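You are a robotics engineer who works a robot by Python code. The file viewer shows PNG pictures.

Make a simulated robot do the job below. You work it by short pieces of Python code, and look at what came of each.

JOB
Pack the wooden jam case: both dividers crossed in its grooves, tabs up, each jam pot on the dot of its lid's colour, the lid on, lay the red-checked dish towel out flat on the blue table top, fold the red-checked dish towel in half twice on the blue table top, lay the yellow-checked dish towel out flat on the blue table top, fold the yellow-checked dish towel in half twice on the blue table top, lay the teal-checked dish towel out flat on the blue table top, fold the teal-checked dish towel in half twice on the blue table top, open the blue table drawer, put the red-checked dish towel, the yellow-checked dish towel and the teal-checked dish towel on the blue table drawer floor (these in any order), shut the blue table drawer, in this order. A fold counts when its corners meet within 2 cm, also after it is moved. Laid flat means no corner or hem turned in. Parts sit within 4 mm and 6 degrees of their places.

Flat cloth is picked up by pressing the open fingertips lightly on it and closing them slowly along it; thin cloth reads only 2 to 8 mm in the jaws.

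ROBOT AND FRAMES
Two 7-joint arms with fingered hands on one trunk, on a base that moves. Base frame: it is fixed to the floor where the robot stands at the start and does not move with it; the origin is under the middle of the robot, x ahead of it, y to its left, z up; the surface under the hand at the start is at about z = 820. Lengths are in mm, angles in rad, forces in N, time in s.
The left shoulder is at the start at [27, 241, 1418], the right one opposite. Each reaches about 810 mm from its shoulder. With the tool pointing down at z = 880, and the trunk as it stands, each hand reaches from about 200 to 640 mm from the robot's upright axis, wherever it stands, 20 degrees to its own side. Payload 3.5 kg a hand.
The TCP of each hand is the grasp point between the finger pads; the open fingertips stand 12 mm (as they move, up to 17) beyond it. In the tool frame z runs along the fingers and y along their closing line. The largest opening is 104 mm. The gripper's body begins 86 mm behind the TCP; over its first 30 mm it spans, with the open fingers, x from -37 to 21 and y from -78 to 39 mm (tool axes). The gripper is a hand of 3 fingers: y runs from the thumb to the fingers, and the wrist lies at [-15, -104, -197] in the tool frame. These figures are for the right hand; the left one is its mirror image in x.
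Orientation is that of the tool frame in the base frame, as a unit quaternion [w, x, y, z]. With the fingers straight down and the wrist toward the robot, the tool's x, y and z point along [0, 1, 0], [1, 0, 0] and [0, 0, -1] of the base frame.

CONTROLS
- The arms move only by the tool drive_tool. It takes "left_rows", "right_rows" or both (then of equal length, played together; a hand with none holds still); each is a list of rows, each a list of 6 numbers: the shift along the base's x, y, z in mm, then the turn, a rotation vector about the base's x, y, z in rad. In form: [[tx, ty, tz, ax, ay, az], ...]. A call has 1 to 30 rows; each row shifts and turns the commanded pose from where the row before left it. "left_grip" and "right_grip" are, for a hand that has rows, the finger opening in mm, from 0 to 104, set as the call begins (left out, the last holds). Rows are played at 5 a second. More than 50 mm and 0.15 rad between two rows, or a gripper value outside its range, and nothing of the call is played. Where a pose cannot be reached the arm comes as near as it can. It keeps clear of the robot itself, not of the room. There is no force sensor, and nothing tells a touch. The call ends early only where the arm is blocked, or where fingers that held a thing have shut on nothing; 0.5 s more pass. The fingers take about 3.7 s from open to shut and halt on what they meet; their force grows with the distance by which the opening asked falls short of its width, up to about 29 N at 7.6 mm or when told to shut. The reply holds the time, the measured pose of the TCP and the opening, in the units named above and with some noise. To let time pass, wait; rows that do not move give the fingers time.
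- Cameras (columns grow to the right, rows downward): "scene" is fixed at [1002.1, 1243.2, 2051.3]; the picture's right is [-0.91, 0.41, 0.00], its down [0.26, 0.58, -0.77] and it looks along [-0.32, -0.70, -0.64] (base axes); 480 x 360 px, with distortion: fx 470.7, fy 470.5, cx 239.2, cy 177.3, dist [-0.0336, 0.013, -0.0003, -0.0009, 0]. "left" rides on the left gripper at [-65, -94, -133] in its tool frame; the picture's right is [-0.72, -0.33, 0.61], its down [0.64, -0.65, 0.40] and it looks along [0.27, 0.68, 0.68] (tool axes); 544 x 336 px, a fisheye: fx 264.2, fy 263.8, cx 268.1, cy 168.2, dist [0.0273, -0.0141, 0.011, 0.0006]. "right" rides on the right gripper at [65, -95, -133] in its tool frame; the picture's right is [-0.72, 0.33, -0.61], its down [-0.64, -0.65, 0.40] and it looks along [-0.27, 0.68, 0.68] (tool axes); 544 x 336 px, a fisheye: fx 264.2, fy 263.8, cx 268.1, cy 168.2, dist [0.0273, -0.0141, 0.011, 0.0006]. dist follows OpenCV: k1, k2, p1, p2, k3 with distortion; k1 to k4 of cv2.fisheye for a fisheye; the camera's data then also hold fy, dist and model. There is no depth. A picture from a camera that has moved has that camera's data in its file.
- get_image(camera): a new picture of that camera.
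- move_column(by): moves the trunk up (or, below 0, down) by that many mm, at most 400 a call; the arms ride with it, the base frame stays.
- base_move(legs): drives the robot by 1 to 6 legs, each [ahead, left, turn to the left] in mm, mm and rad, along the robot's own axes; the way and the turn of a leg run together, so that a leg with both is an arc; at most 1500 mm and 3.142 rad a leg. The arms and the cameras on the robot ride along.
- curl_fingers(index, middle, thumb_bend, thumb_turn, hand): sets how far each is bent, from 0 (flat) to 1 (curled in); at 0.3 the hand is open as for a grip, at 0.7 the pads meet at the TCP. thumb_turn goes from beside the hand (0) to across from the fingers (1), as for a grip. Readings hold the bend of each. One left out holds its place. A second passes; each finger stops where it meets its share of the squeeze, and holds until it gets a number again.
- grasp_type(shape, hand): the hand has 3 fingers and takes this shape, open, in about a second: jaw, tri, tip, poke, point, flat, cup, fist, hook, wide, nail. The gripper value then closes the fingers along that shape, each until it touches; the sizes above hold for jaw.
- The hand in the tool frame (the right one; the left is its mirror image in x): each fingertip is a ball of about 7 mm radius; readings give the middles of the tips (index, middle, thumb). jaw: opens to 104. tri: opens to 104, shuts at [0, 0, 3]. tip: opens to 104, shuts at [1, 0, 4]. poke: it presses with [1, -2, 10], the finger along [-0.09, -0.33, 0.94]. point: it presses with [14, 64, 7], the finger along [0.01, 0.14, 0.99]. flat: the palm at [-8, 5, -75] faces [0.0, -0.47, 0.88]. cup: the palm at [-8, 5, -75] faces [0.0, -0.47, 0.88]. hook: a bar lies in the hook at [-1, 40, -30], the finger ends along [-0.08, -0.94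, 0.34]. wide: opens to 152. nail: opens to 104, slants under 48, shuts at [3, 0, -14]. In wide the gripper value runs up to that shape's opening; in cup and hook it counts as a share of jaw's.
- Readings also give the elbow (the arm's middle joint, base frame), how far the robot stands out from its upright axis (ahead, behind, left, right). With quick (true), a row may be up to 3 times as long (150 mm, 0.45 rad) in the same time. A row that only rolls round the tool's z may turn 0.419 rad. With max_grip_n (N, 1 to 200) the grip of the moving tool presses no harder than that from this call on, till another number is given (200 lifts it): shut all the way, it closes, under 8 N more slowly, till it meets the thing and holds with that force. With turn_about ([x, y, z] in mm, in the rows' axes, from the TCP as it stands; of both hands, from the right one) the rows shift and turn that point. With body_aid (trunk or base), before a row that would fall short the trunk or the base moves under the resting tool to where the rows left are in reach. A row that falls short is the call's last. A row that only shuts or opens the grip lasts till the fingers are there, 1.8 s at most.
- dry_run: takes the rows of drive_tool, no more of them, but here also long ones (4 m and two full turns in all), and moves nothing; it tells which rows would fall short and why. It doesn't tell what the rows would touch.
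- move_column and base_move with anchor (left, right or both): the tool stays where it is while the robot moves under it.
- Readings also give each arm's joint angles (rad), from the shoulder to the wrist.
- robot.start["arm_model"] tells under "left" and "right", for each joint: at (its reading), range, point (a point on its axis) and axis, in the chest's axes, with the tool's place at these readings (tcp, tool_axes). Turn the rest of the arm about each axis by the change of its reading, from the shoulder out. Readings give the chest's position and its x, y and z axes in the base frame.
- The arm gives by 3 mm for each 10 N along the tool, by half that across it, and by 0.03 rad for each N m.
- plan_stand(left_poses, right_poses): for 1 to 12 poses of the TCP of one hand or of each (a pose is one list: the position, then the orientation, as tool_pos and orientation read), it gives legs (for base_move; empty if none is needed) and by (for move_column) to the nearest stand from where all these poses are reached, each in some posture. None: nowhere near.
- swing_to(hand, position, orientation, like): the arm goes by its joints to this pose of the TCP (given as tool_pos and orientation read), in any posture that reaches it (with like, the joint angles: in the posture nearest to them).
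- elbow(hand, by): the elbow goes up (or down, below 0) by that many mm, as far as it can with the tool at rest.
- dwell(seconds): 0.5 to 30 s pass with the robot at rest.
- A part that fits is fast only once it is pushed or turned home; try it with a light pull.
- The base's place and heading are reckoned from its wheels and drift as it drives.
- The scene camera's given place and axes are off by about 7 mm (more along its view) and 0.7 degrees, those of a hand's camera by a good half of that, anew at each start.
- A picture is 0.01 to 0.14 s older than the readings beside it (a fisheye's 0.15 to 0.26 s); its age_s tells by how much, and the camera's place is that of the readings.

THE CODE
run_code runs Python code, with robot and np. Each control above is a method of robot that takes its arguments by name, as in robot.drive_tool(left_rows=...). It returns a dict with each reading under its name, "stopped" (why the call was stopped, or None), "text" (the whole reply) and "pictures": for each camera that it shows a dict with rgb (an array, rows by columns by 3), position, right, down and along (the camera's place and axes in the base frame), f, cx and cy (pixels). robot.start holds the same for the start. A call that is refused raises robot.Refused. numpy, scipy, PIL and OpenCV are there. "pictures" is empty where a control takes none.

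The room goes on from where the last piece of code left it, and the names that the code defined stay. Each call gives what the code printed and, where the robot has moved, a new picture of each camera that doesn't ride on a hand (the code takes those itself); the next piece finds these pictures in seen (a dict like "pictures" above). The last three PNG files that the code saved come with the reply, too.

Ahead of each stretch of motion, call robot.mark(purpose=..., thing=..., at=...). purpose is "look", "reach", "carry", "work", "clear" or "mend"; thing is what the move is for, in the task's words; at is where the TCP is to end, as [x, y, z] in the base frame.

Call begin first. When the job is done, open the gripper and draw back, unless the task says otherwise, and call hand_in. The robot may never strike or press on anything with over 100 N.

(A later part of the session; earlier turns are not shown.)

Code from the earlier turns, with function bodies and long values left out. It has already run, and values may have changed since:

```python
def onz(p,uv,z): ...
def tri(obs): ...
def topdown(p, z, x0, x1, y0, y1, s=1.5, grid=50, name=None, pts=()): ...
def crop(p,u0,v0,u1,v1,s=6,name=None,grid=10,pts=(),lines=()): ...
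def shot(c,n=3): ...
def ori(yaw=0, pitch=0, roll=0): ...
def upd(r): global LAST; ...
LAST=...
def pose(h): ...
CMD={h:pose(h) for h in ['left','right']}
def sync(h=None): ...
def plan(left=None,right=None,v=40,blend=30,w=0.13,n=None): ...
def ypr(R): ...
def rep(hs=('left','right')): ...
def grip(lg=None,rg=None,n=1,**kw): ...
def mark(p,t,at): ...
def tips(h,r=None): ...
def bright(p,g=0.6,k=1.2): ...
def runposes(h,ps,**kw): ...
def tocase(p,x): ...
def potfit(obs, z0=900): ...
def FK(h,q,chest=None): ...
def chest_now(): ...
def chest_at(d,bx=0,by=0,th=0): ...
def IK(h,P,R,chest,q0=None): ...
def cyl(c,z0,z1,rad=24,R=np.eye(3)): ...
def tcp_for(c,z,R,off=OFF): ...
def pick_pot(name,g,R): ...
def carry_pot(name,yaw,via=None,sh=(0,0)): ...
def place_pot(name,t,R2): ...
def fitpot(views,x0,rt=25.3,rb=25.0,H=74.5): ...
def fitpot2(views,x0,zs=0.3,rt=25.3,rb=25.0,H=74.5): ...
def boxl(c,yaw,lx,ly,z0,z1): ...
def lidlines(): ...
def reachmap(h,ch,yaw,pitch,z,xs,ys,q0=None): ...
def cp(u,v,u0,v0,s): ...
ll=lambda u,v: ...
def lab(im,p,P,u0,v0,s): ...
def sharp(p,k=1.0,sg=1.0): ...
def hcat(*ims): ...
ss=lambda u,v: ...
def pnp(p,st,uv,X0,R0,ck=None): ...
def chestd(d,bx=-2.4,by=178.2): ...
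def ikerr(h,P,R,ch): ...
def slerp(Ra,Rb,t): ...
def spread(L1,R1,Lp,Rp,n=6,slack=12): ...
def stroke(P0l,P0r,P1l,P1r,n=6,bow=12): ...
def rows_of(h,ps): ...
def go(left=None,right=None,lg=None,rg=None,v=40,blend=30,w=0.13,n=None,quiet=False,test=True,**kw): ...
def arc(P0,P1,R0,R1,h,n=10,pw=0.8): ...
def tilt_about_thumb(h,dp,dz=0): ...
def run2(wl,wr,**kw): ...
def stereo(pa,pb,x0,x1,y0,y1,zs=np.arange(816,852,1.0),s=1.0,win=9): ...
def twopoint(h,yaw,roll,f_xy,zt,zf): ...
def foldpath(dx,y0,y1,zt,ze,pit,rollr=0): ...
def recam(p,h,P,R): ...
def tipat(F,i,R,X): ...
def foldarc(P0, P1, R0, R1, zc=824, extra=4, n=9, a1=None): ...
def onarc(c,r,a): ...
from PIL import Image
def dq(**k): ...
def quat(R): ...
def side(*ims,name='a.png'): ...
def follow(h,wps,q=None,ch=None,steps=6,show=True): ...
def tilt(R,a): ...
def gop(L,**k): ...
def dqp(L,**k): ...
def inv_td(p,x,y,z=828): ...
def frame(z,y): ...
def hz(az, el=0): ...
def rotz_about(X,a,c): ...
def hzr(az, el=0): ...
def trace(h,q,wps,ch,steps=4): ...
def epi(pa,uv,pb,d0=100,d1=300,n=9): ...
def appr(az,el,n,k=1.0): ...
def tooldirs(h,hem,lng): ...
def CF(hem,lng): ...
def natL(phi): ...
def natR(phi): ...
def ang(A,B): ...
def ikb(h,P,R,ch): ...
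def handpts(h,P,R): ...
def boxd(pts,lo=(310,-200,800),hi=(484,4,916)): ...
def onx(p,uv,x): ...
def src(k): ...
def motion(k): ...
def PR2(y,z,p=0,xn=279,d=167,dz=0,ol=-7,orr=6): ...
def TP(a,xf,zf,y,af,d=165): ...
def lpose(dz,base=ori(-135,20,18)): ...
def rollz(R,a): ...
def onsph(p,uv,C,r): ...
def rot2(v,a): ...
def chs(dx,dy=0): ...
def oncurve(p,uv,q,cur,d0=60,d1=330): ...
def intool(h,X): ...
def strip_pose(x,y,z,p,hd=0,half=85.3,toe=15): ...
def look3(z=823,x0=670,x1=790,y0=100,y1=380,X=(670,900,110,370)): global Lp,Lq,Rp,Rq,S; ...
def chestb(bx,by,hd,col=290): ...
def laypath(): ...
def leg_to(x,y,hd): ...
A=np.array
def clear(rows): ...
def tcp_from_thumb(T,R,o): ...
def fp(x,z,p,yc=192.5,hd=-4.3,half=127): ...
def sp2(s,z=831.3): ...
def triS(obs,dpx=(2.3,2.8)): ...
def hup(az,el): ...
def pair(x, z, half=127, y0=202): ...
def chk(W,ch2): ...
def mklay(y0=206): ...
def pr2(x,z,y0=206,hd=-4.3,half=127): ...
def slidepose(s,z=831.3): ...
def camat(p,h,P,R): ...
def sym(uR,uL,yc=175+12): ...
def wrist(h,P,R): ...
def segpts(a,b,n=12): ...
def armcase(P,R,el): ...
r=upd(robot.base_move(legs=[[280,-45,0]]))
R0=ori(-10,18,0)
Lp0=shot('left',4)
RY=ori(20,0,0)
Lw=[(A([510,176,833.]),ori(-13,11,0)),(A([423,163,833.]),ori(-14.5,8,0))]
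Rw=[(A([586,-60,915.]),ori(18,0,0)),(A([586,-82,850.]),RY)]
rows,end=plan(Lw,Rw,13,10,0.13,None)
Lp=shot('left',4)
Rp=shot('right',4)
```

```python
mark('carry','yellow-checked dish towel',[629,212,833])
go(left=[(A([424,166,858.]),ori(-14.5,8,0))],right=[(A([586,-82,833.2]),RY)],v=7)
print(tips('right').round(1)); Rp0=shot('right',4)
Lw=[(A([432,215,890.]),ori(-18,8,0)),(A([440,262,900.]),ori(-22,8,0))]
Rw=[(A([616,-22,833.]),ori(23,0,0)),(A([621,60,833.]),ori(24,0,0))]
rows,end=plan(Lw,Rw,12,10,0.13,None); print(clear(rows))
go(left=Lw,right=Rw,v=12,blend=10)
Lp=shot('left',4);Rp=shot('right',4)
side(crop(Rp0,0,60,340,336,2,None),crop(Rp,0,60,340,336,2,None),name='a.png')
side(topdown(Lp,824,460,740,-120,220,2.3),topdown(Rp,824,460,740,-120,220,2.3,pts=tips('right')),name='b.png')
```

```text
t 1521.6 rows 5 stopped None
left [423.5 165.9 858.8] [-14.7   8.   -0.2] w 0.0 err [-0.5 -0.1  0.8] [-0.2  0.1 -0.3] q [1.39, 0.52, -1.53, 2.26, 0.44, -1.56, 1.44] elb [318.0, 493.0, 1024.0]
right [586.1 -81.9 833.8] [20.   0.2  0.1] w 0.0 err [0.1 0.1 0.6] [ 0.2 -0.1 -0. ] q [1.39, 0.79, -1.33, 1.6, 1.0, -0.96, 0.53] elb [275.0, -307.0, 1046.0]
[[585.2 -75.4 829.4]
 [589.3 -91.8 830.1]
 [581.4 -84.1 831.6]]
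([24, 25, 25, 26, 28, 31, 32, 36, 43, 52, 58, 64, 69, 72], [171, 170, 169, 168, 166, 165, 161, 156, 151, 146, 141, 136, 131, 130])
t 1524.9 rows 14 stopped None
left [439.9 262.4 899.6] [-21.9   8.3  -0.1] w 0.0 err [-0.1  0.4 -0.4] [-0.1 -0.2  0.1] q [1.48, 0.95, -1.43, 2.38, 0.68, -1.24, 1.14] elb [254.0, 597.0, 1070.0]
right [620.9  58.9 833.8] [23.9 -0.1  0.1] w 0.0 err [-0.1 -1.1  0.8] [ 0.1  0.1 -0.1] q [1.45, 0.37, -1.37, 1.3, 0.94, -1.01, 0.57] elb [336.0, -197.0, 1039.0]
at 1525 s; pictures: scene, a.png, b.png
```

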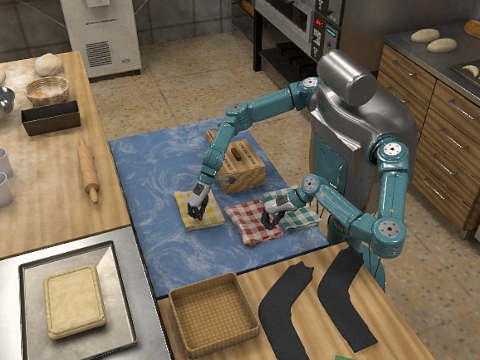

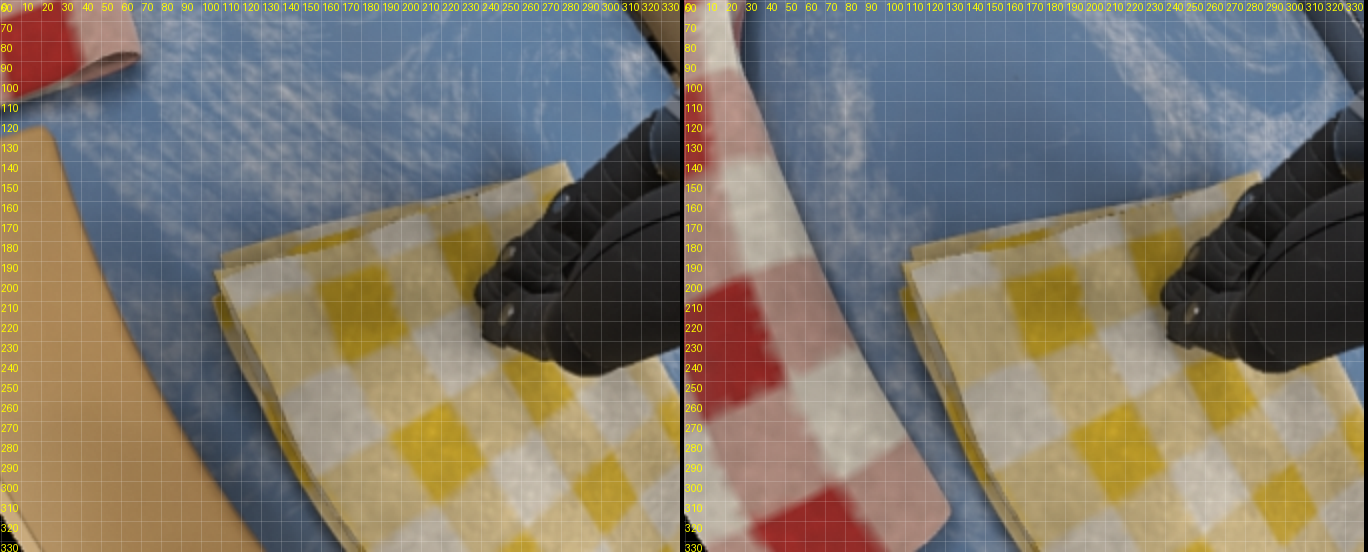

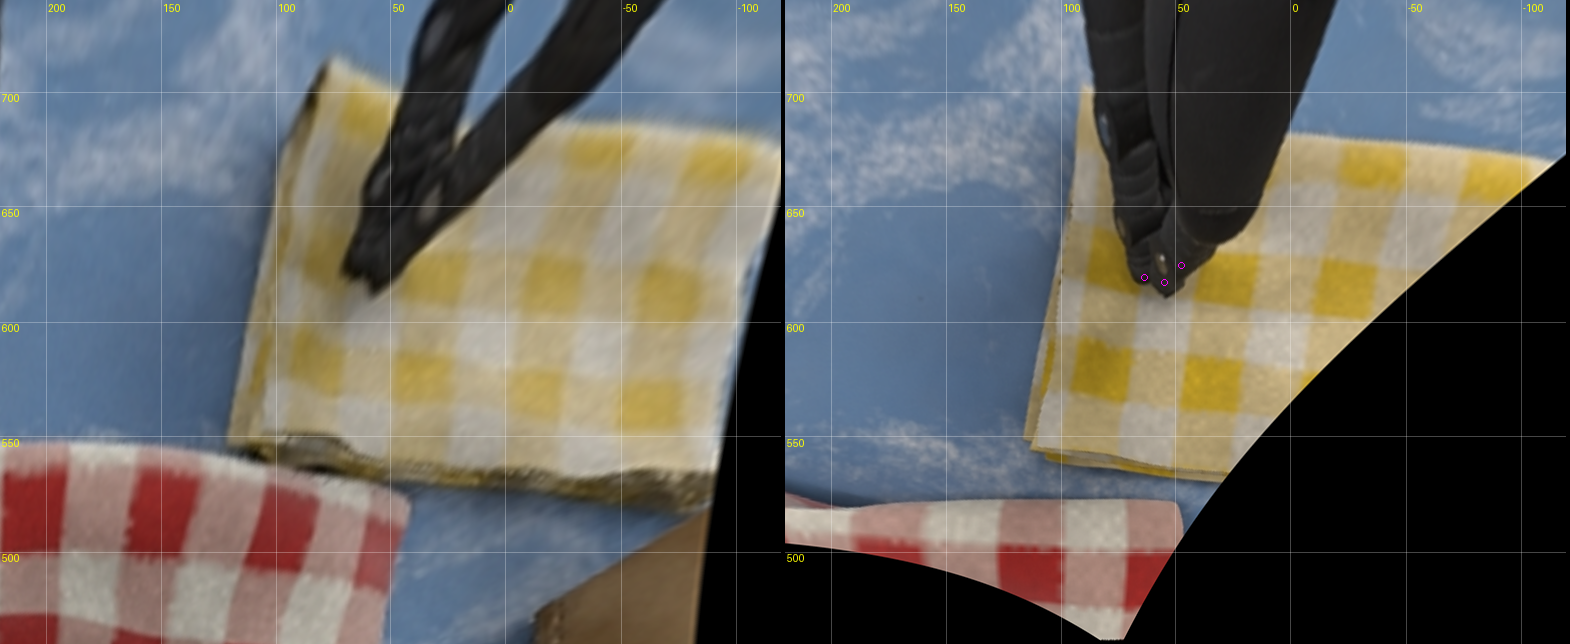

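```python
rep(); print(CMD['left'][0],CMD['right'][0],LAST['t'],LAST['robot x, y, heading'])
S=shot('scene',6)
topdown(S,822,150,900,-300,450,1.6,name='t.png')
```

```text
left [439.9 262.4 899.6] [-21.9   8.3  -0.1] w 0.0 err [-0.1  0.4 -0.4] [-0.1 -0.2  0.1] q [1.48, 0.95, -1.43, 2.38, 0.68, -1.24, 1.14] elb [254.0, 597.0, 1070.0]
right [620.9  58.9 833.8] [23.9 -0.1  0.1] w 0.0 err [-0.1 -1.1  0.8] [ 0.1  0.1 -0.1] q [1.45, 0.37, -1.37, 1.3, 0.94, -1.01, 0.57] elb [336.0, -197.0, 1039.0]
[440. 262. 900.] [621.  60. 833.] 1524.9 [-27.0, 132.3, -0.007]
at 1525 s; pictures: t.png
```

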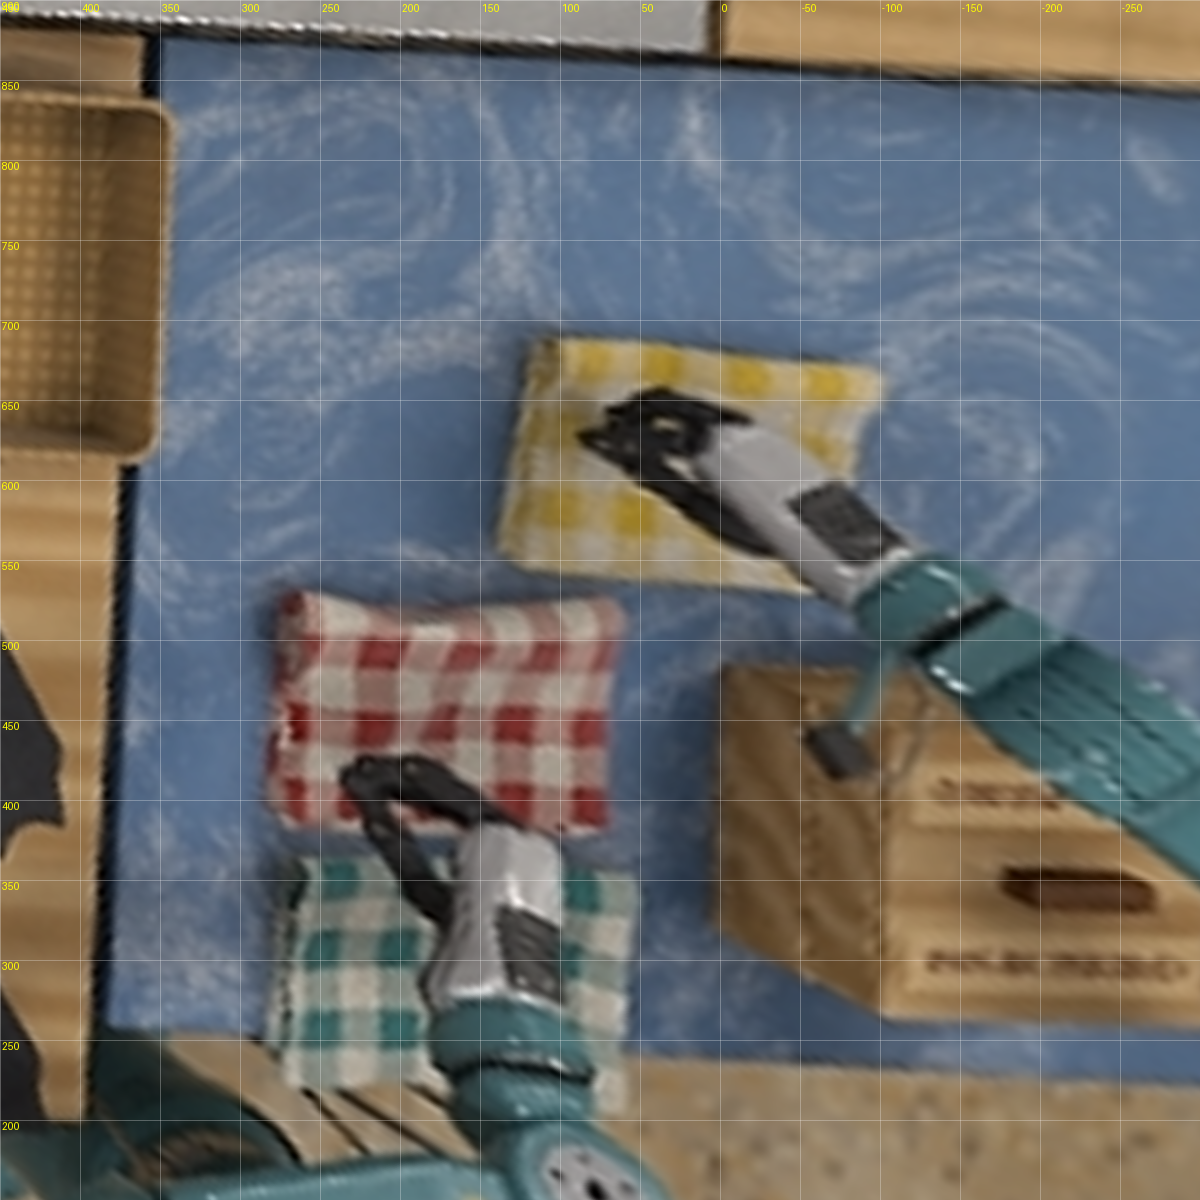

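```python
Lw=[(A([448,335,920.]),ori(-22,10,0))]
Rw=[(A([627,212,833.]),ori(26.7,0,0))]
rows,end=plan(Lw,Rw,12,10,0.13,None); print(clear(rows))
mark('carry','yellow-checked dish towel',[627,212,833])
go(left=Lw,right=Rw,v=12)
mark('clear','yellow-checked dish towel',[545,70,950])
Rw=[(A([626,210,862.]),ori(26,2,0)),(A([590,140,925.]),ori(22,18,0)),(A([548,75,955.]),ori(20,35,0))]
rows,end=plan(None,Rw,28,12,0.13,None); print(clear(rows),dq(right=Rw,v=28)); follow('right',Rw)
```

```text
([75, 78, 81, 85, 91, 97, 104, 112, 120, 128, 137, 146, 155, 163, 166], [127, 122, 117, 112, 107, 101, 96, 91, 86, 81, 76, 71, 67, 63, 61])
t 1528.2 rows 15 stopped None
left [447.8 335.8 920.4] [-21.8  10.3  -0.1] w 0.0 err [-0.2  0.8  0.4] [-0.2 -0.3  0.1] q [1.51, 1.23, -1.41, 2.38, 0.81, -1.02, 0.96] elb [186.0, 644.0, 1098.0]
right [625.9 211.8 833.9] [26.5 -0.2  0.1] w 0.0 err [-1.1 -0.2  0.9] [ 0.   0.3 -0.2] q [1.53, -0.12, -1.45, 0.78, 0.98, -0.93, 0.55] elb [346.0, -48.0, 1058.0]
([165, 159, 139, 121, 106, 93, 78, 69, 61, 57], []) every row is in reach
   [626. 210. 862.] [ 1.56 -0.07 -1.45  0.91  0.95 -0.97  0.63] 0.0 [ 351.  -65. 1068.]
   [590. 140. 925.] [ 1.54  0.36 -1.42  1.68  0.55 -1.1   1.07] 0.0 [ 342. -193. 1063.]
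   [548.  75. 955.] [ 1.39  0.66 -1.39  2.12  0.12 -1.12  1.29] 0.0 [ 294. -277. 1036.]
at 1528 s; pictures: scene
```

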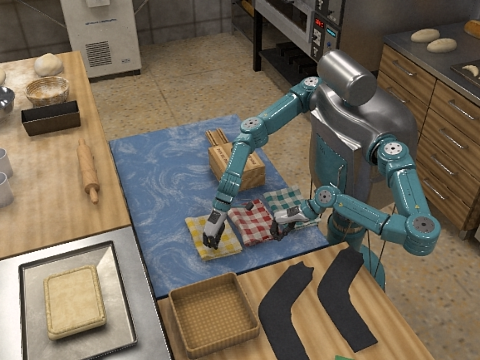

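```python
mark('reach','blue table drawer',[150,20,760])
go(right=Rw,v=28,blend=12,rg=44,max_grip_n=200)
r=upd(robot.base_move(legs=[[-390,5,0]])); print(r['stopped'],r['robot x, y, heading']); sync(); rep()
Lp=shot('left',5);Rp=shot('right',5);S=shot('scene',6)
crop(Lp,200,40,544,336,4,'a.png',grid=20)
crop(Rp,0,40,344,336,4,'b.png',grid=20)
```

```text
t 1530.7 rows 10 stopped None
right [547.5  74.8 955.1] [19.7 35.1  0.2] w 43.0 err [-0.5 -0.2  0.1] [ 0.2 -0.1 -0.1] q [1.42, 0.67, -1.43, 2.13, 0.12, -1.13, 1.33] elb [296.0, -278.0, 1042.0]
None [-441.9, 138.7, -0.006]
left [ 35.7 341.  920.2] [-22.   10.3  -0.2] w 0.0 err [0. 0. 0.] [0. 0. 0.] q [1.51, 1.23, -1.41, 2.38, 0.81, -1.02, 0.96] elb [-225.1, 650.0, 1098.0]
right [134.   79.8 955.4] [19.7 35.1  0.1] w 43.0 err [0. 0. 0.] [0. 0. 0.] q [1.42, 0.67, -1.43, 2.13, 0.12, -1.13, 1.32] elb [-118.0, -272.0, 1042.0]
at 1533 s; pictures: scene, a.png, b.png
```

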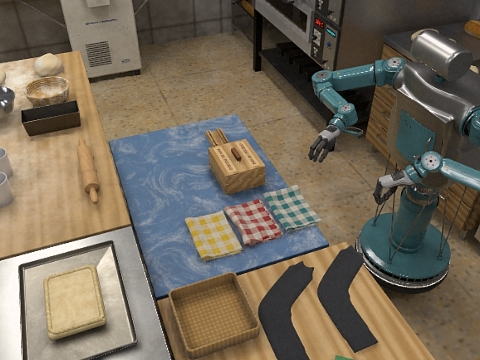

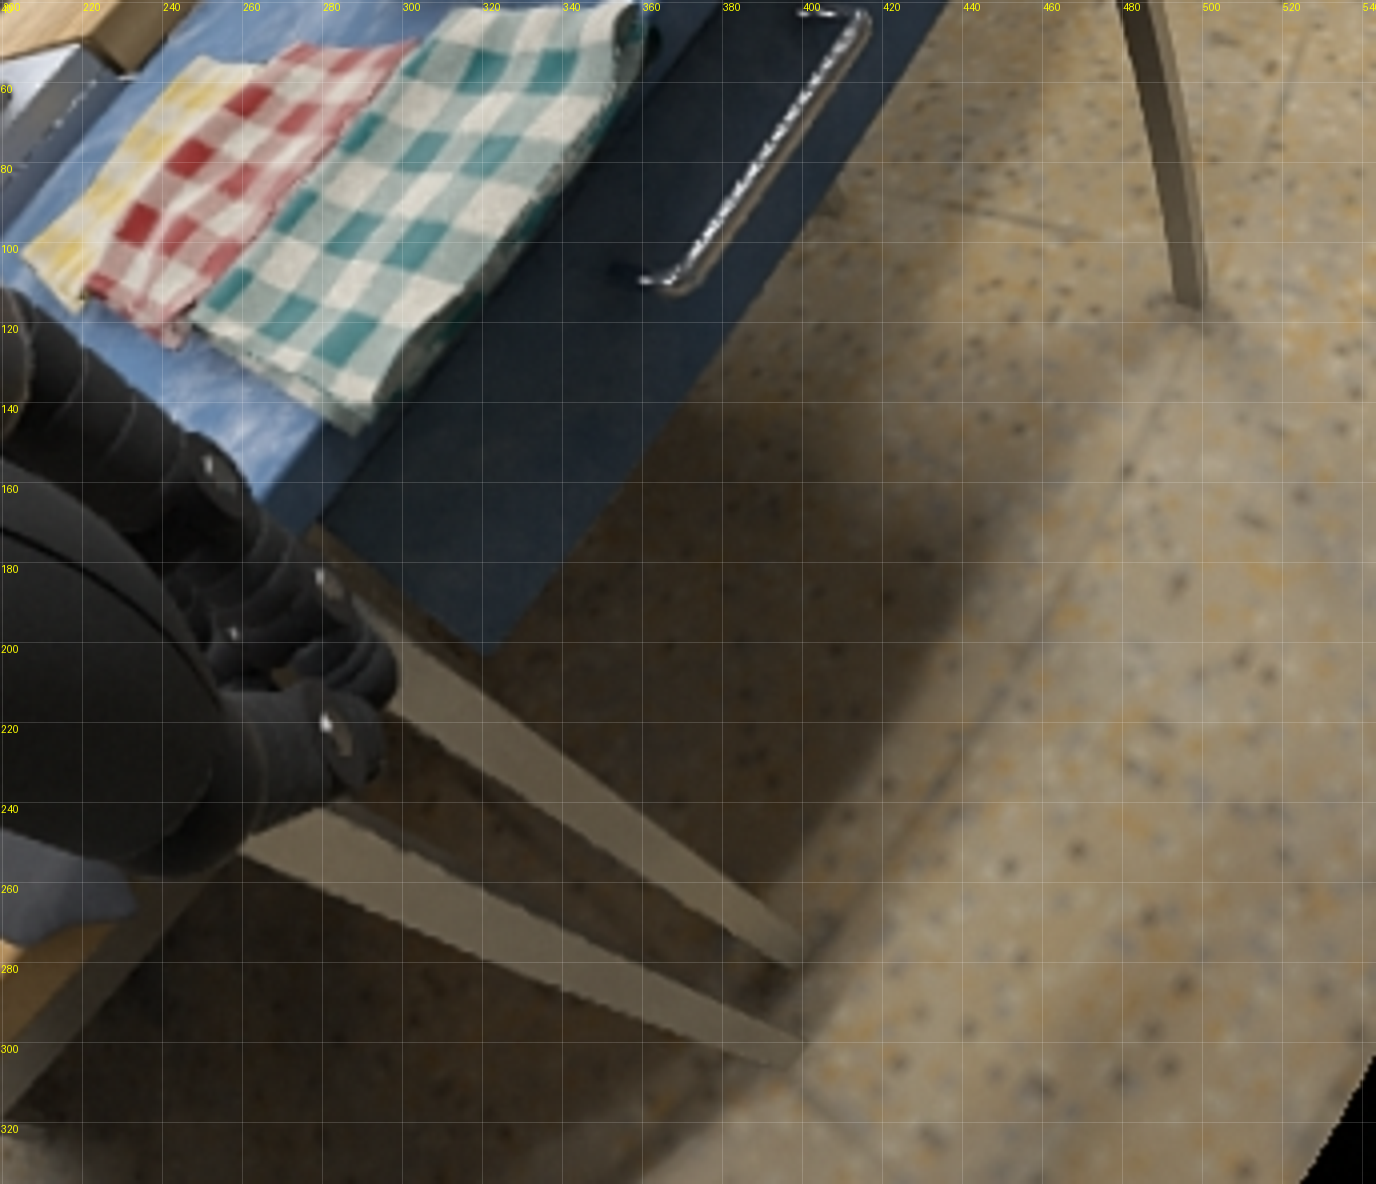

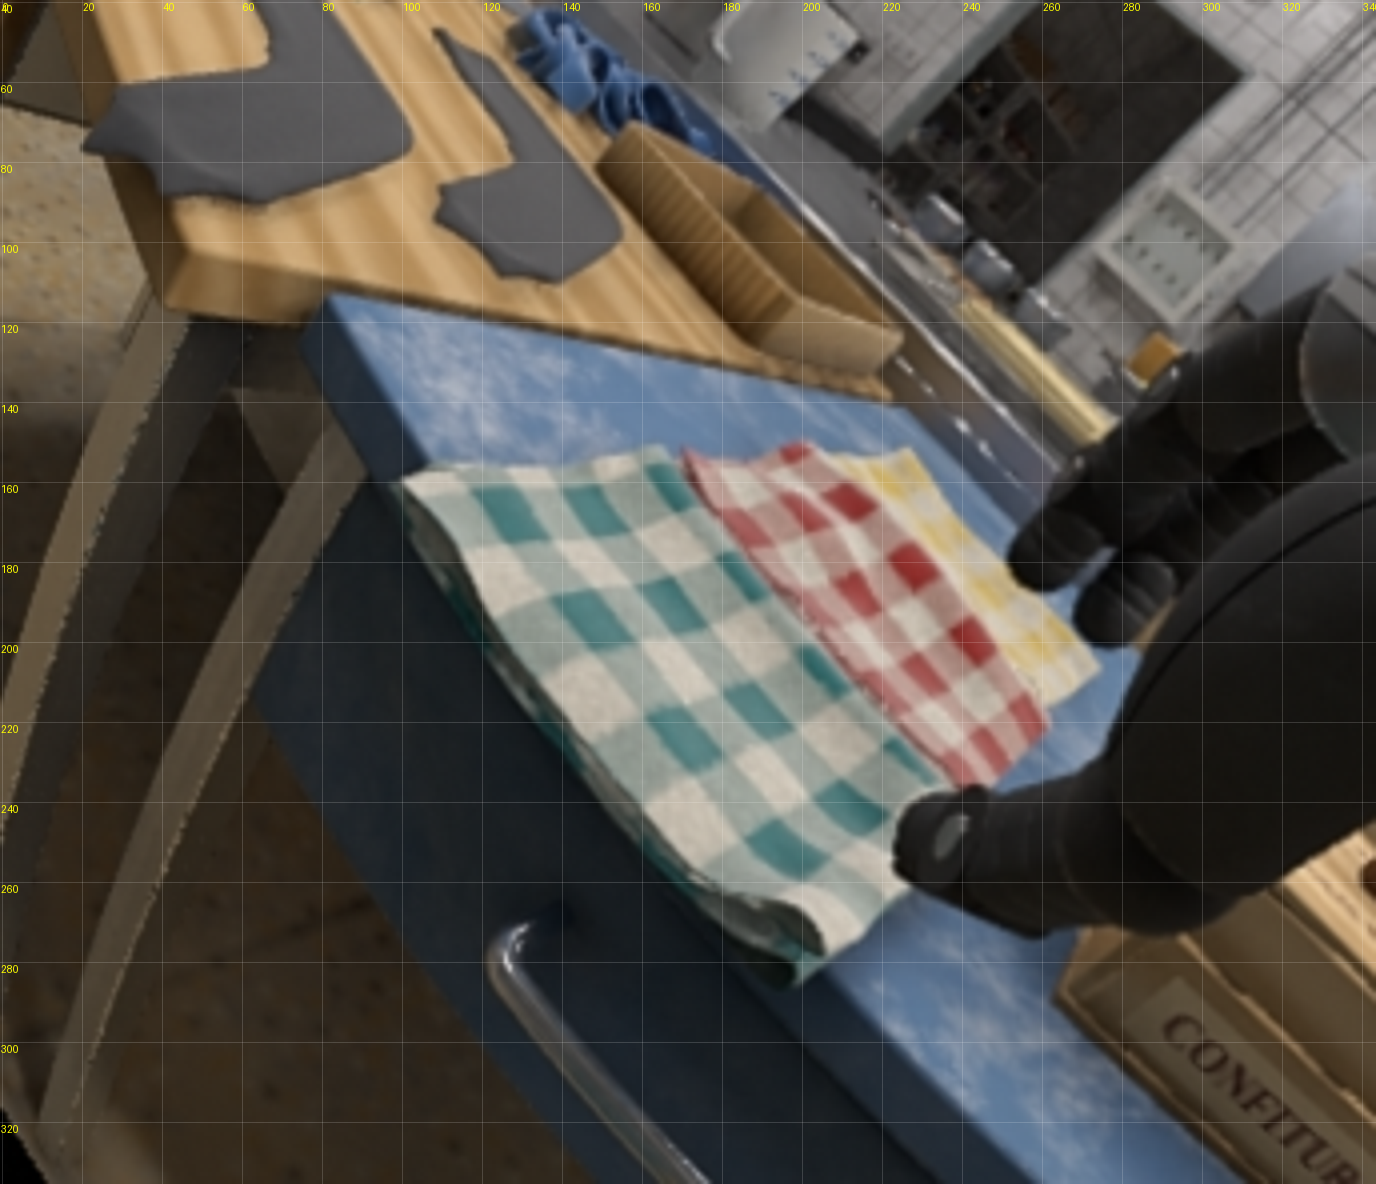

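```python
for nm,ul,ur in (('bend L',(368.5,110),(125.5,278)),('post base',(353,107.5),(139,268)),('front BL',(321,203.5),(62,213)),('front TL',(279.5,170),(91,160)),('teal tip',(292,141),(99.5,160.5))):
    X,e=tri([(Lp,ul),(Rp,ur)]); print(nm,X.round(1),np.round(e,1).ravel())
for z in (738,742,746): print(z,[onz(Lp,u,z).round() for u in ((369,110),(392,77.5),(414,45))],[onz(Rp,u,z).round() for u in ((126,279),(150,312),(172,335))])
D=A([-np.cos(np.radians(4.3)),np.sin(np.radians(4.3)),0])
for yaw,pit in ((15,72),(25,70)):
    RH=ori(yaw,pit,0); G=A([207,25,744.])
    W=[(A([120,35,860.]),ori(18,52,0)),(G-70*RH[:,2],RH),(G,RH),(G+D*150,RH),(G+D*260,RH),(G+D*350,RH)]
    print(yaw,pit,dq(right=W,v=45)); follow('right',W)
```

```text
bend L [206.7 128.8 740.7] [-0.2 -0.1 -0.1  0.2]
post base [240.7 129.9 741.1] [ 0.6  0.3  0.6 -0.7]
front BL [258.5 298.5 653.5] [ 0.5  0.3  0.5 -0.4]
front TL [256.7 298.1 781.7] [ 0.6  0.4  0.6 -0.5]
teal tip [217.8 257.7 822.4] [ 0.2  0.1  0.2 -0.2]
738 [array([208., 127., 738.]), array([202.,  47., 738.]), array([195., -46., 738.])] [array([209., 128., 738.]), array([201.,  76., 738.]), array([199.,  37., 738.])]
742 [array([204., 130., 742.]), array([198.,  51., 742.]), array([191., -40., 742.])] [array([205., 127., 742.]), array([197.,  76., 742.]), array([195.,  37., 742.])]
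746 [array([200., 132., 746.]), array([194.,  55., 746.]), array([187., -35., 746.])] [array([202., 127., 746.]), array([194.,  77., 746.]), array([192.,  38., 746.])]
15 72 every row is in reach
   [120.  35. 860.] [ 1.    0.78 -1.48  2.02 -0.79 -0.96  1.77] 0.0 [-188. -299.  965.]
   [142.69   7.77 765.63] [ 0.84  0.54 -1.59  1.31 -1.55 -1.2   2.49] 0.0 [-194. -237.  906.]
   [207.  25. 744.] [ 0.91  0.29 -1.6   0.84 -1.58 -1.15  2.74] 0.0 [-163. -166.  900.]
   [ 57.42  36.25 744.  ] [ 0.69  0.54 -1.64  1.45 -1.6  -1.34  2.34] 0.0 [-229. -237.  884.]
   [-52.27  44.49 744.  ] [ 0.53  0.59 -1.72  1.64 -1.72 -1.5   2.18] 0.0 [-276. -251.  872.]
   [-142.01   51.24  744.  ] [ 0.38  0.59 -1.8   1.69 -1.86 -1.63  2.07] 0.0 [-317. -250.  862.]
25 70 every row is in reach
   [120.  35. 860.] [ 1.    0.78 -1.48  2.02 -0.79 -0.96  1.77] 0.0 [-188. -299.  965.]
   [147.38  -2.8  767.94] [ 0.91  0.62 -1.64  1.3  -1.67 -1.08  2.72] 0.0 [-188. -260.  927.]
   [207.  25. 744.] [ 0.96  0.35 -1.66  0.83 -1.72 -1.07  2.94] 0.0 [-156. -184.  912.]
   [ 57.42  36.25 744.  ] [ 0.75  0.62 -1.67  1.47 -1.69 -1.21  2.5 ] 0.0 [-223. -259.  901.]
   [-52.27  44.49 744.  ] [ 0.58  0.69 -1.74  1.69 -1.78 -1.35  2.3 ] 0.0 [-270. -277.  892.]
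   [-142.01   51.24  744.  ] [ 0.43  0.7  -1.81  1.75 -1.9  -1.48  2.18] 0.0 [-308. -278.  881.]
at 1533 s; pictures: scene
```

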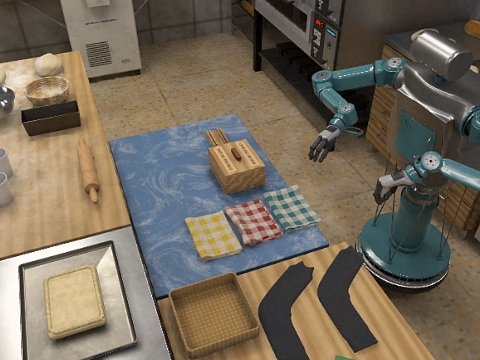

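```python
RH=ori(10,75,0); BAR=A([199,35,741.]); G=BAR+9*RH[:,2]
W=[(A([120,45,860.]),ori(15,54,0)),(G-75*RH[:,2]+[0,0,8],RH),(G-42*RH[:,2],RH)]
mark('reach','blue table drawer',G)
go(right=W,v=32,blend=15)
Lp=shot('left',5);Rp=shot('right',5)
bar=[A([206.7,128.8,741])+(A([192,-42,741])-A([206.7,128.8,741]))*s for s in np.linspace(0,1,9)]
side(crop(bright(Lp,0.6,1.1),330,0,480,130,6,None,pts=bar),crop(bright(Rp,0.6,1.1),90,90,330,300,3.5,None,pts=bar),name='a.png')
print(tips('right').round(1))
```

```text
t 1535.7 rows 9 stopped None
right [167.7  29.4 749. ] [10.3 75.  -0.2] w 43.0 err [ 0.1 -0.1 -0.5] [-0.1  0.   0.1] q [0.83, 0.33, -1.57, 1.01, -1.56, -1.28, 2.54] elb [-183.0, -176.0, 887.0]
Traceback (most recent call last):
  File "code717", line 7, in <module>
    side(crop(bright(Lp,0.6,1.1),330,0,480,130,6,None,pts=bar),crop(bright(Rp,0.6,1.1),90,90,330,300,3.5,None,pts=bar),name='a.png')
                                                               ~~~~^^^^^^^^^^^^^^^^^^^^^^^^^^^^^^^^^^^^^^^^^^^^^^^^^^^
  File "code2", line 58, in crop
    im=Image.fromarray(p['rgb']).crop((u0,v0,u1,v1)).resize(((u1-u0)*s,(v1-v0)*s),Image.BICUBIC)
TypeError: 'float' object cannot be interpreted as an integer
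at 1536 s; pictures: scene
```

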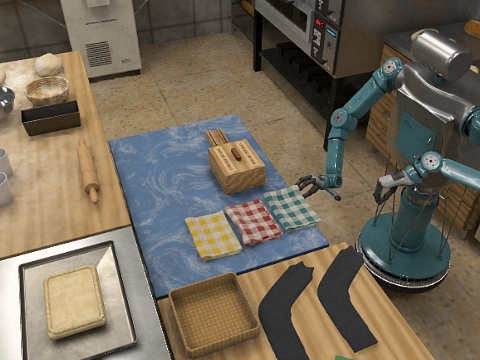

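```python
side(crop(bright(Lp,0.6,1.1),330,0,480,130,6,None,pts=bar),crop(bright(Rp,0.6,1.1),90,90,330,300,4,None,pts=bar),name='a.png')
print(tips('right').round(1))
```

```text
[[177.8  37.5 776.1]
 [180.9  20.6 776.3]
 [162.5  28.9 719.1]]
at 1536 s; pictures: a.png
```

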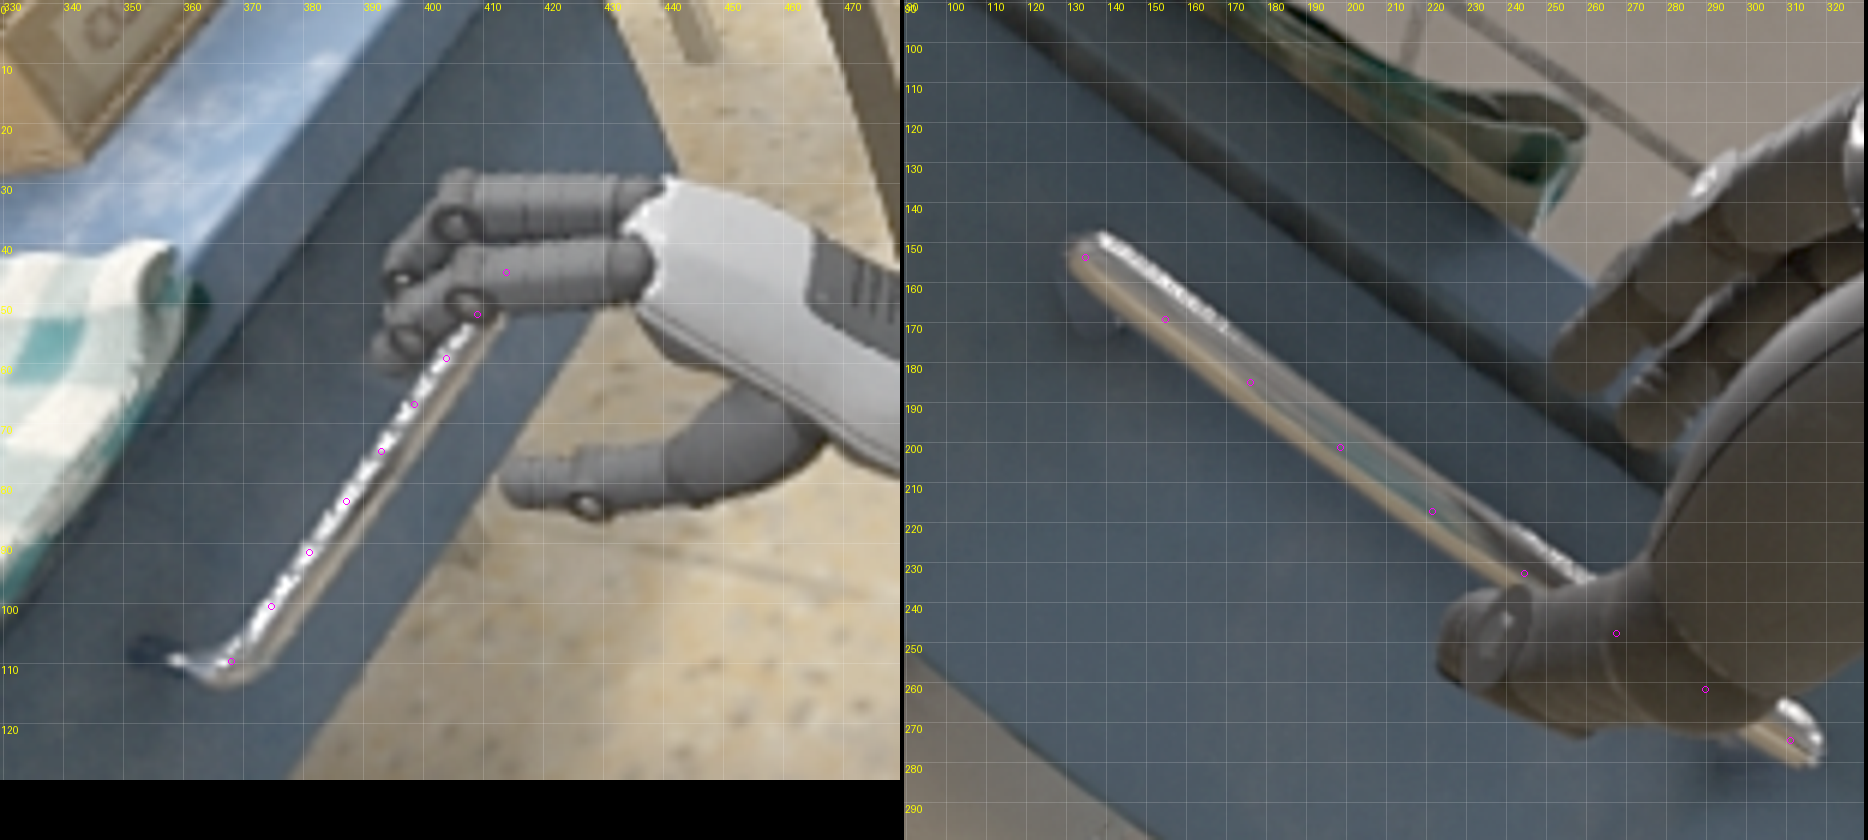

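```python
G=A([198,35,741.5])+9*RH[:,2]
go(right=[(G,RH)],v=12)
mark('work','blue table drawer',G+D*300)
grip(rg=0,n=1); grip(rg=0,n=1)
rep(['right']); print(tips('right').round(1))
Lp=shot('left',5);Rp=shot('right',5)
side(crop(bright(Lp,0.6,1.1),330,0,480,130,6,None),crop(bright(Rp,0.6,1.1),160,130,330,280,5,None),name='a.png')
```

```text
t 1536.9 rows 5 stopped None
right [206.6  36.2 739.3] [10.6 75.2 -0.5] w 43.0 err [ 0.  -0.3  0.1] [-0.1 -0.2  0.1] q [0.88, 0.16, -1.58, 0.66, -1.58, -1.24, 2.73] elb [-167.0, -125.0, 890.0]
t 1539.0 stopped None [('right', 0.0, [208.1, 34.5, 739.1])]
t 1539.5 stopped None [('right', 0.0, [207.9, 36.6, 738.8])]
right [207.9  36.6 738.8] [ 9.4 75.   0.6] w 0.0 err [ 1.3  0.1 -0.4] [0.2 0.  0.1] q [0.88, 0.15, -1.58, 0.65, -1.58, -1.24, 2.74] elb [-167.0, -123.0, 890.0]
[[210.9  43.9 742. ]
 [209.1  26.8 736.1]
 [208.4  36.9 731.9]]
at 1540 s; pictures: scene, a.png
```

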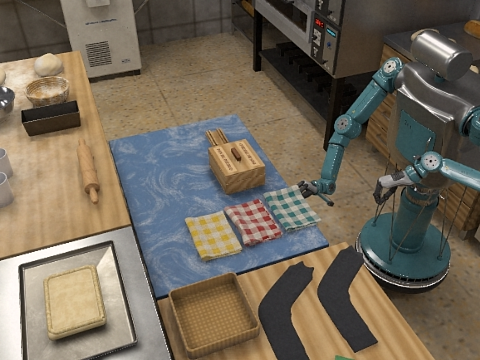

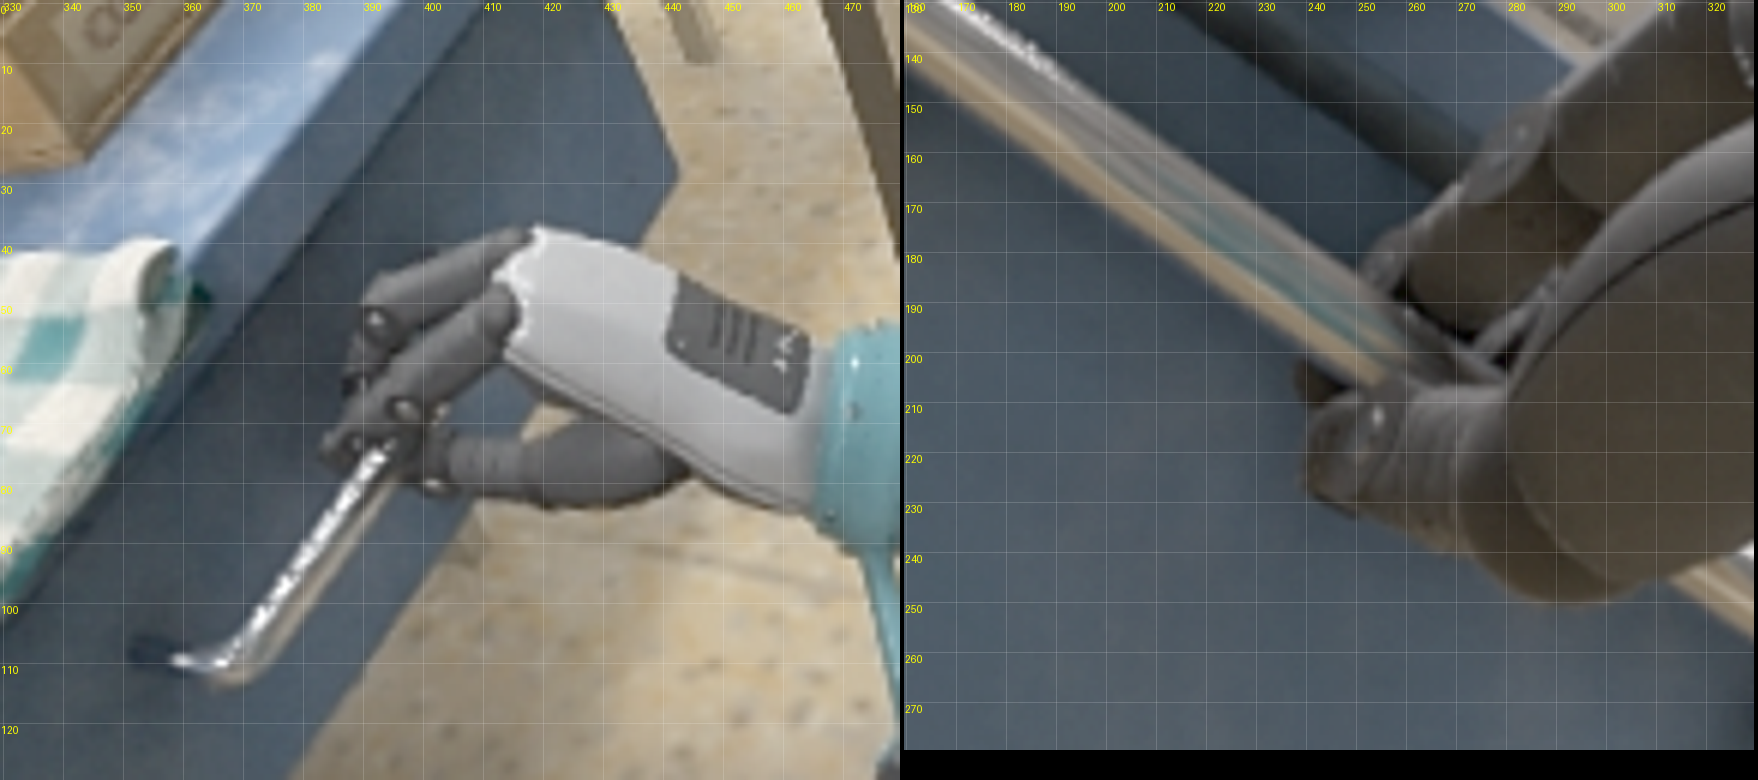

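```python
D=A([-np.cos(np.radians(4.6)),np.sin(np.radians(4.6)),0])
r=go(right=[(G+D*30,RH)],v=6)
e=pose('right')[0]-CMD['right'][0]; print(e, tips('right').round(1), LAST['right_gripper_width'])
if abs(e[0])<9:
    r=go(right=[(G+D*220,RH)],v=15); print(tips('right').round(1))
Lp=shot('left',5);Rp=shot('right',5);S=shot('scene',6)
crop(bright(Lp,0.7,1.1),200,0,544,336,4,'a.png',grid=20)
crop(S,230,130,400,290,7,'b.png')
```

```text
t 1541.2 rows 7 stopped None
right [181.4  38.6 738.8] [ 9.4 75.   0.6] w 0.0 err [ 4.7 -0.3 -0.4] [ 0.2  0.  -0.1] q [0.84, 0.24, -1.57, 0.85, -1.57, -1.27, 2.62] elb [-178.0, -149.0, 885.0]
[ 4.74 -0.32 -0.37] [[186.2  45.1 742. ]
 [182.6  28.8 736.1]
 [181.   39.1 731.5]] 0.0
t 1544.5 rows 15 stopped None
right [ -7.2  53.8 738.8] [ 9.3 75.1  0.5] w 0.0 err [ 5.5 -0.4 -0.4] [ 0.1 -0.1 -0.2] q [0.55, 0.47, -1.64, 1.46, -1.69, -1.52, 2.21] elb [-263.0, -216.0, 860.0]
[[ -2.5  60.7 740.8]
 [ -6.   44.  736.1]
 [ -6.6  54.7 731.9]]
at 1545 s; pictures: scene, a.png, b.png
```

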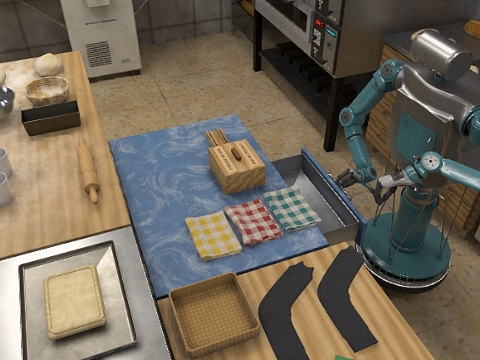

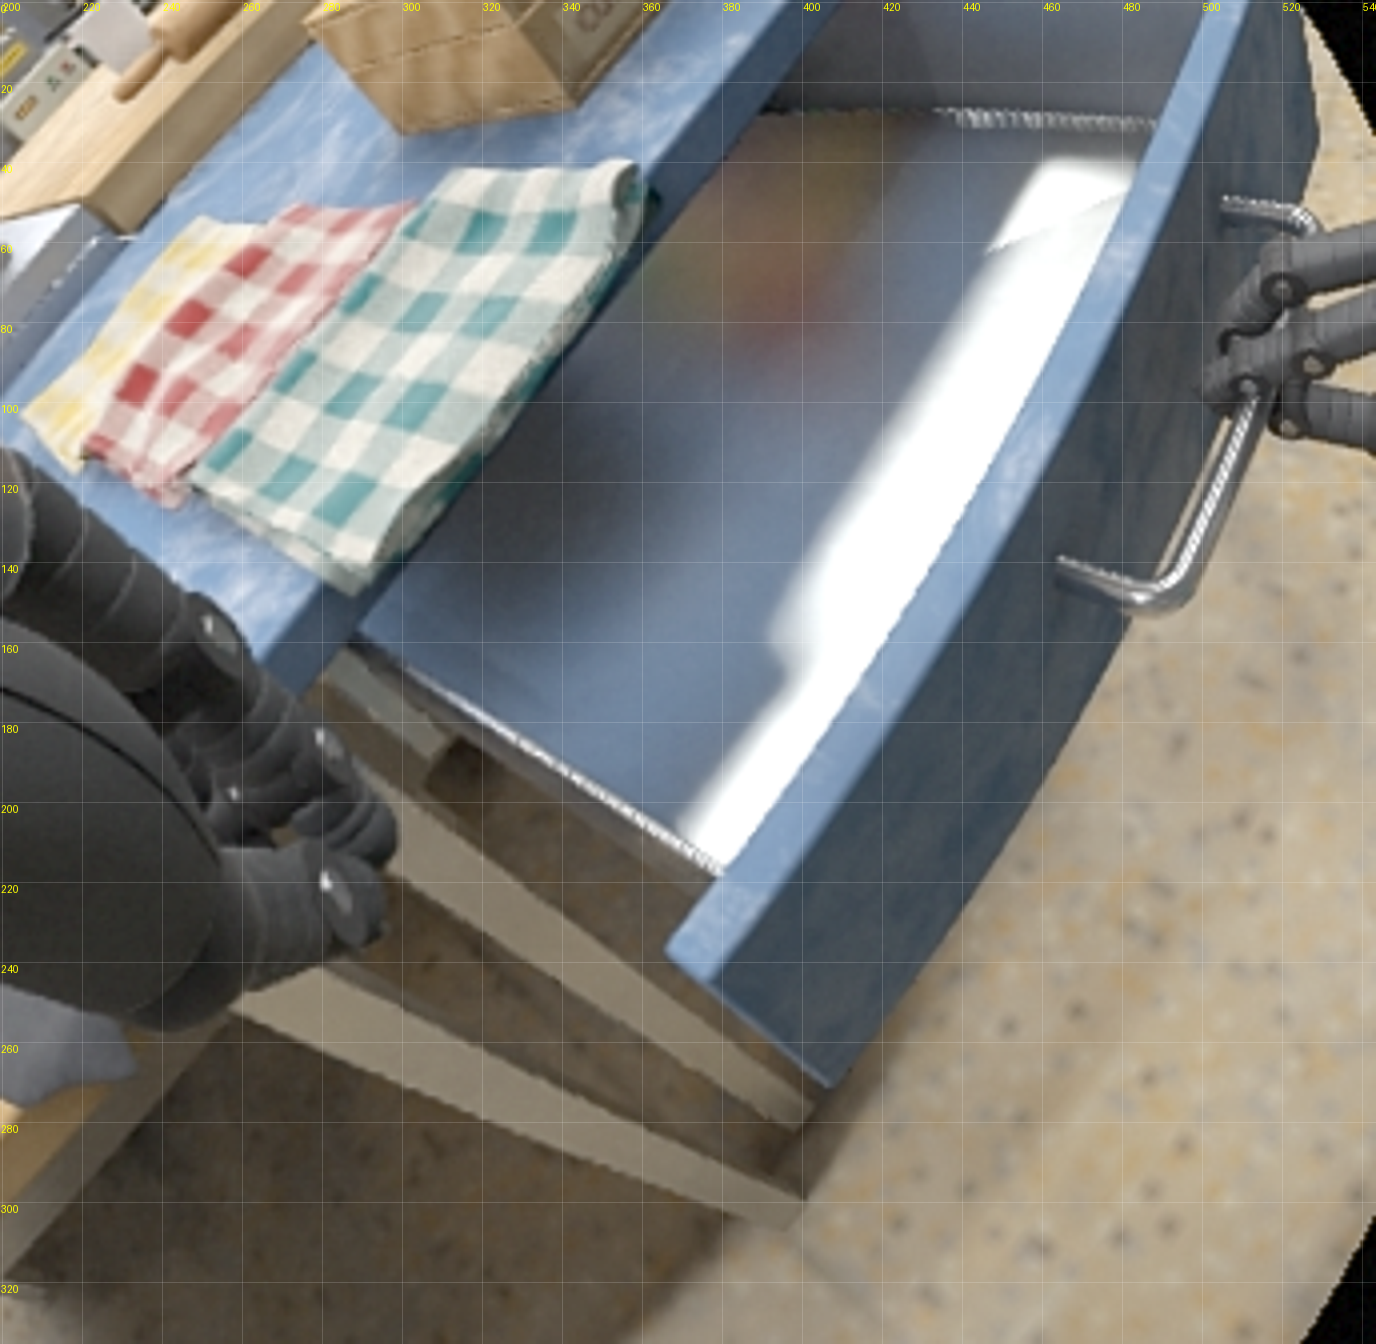

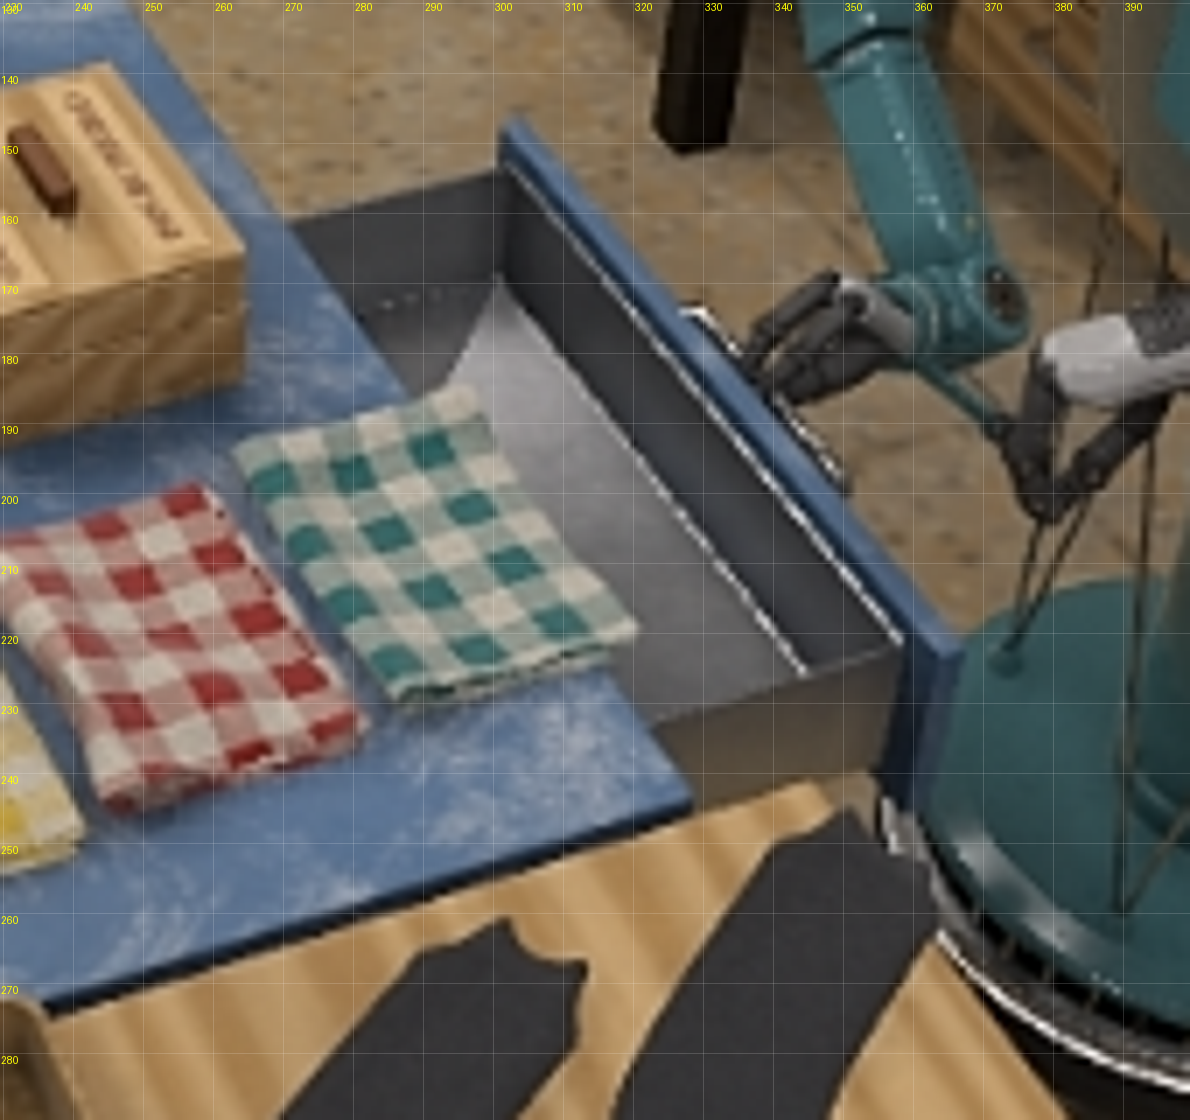

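```python
for T in (262,300,332,362):
    r=go(right=[(G+D*T,RH)],v=6,quiet=True)
    e=pose('right')[0]-CMD['right'][0]; print(T,e.round(1),tips('right').round(1)[:,0],LAST['right_gripper_width'])
    if e[0]>8.5 or e[0]<2.5: break
Lp=shot('left',5);Rp=shot('right',5);S=shot('scene',6)
crop(bright(Lp,0.7,1.1),200,0,544,336,4,'a.png',grid=20)
crop(S,230,120,420,290,7,'b.png')
```

```text
262 [ 6.  -0.3 -0.4] [-43.9 -47.4 -48. ] 0.0
300 [ 5.4 -0.3 -0.3] [-82.4 -85.9 -87.2] 0.0
332 [ 5.8 -0.4 -0.2] [-113.9 -117.4 -118.7] 0.0
362 [ 5.8 -0.6 -0.2] [-145.3 -147.3 -148.5] 0.0
at 1552 s; pictures: scene, a.png, b.png
```

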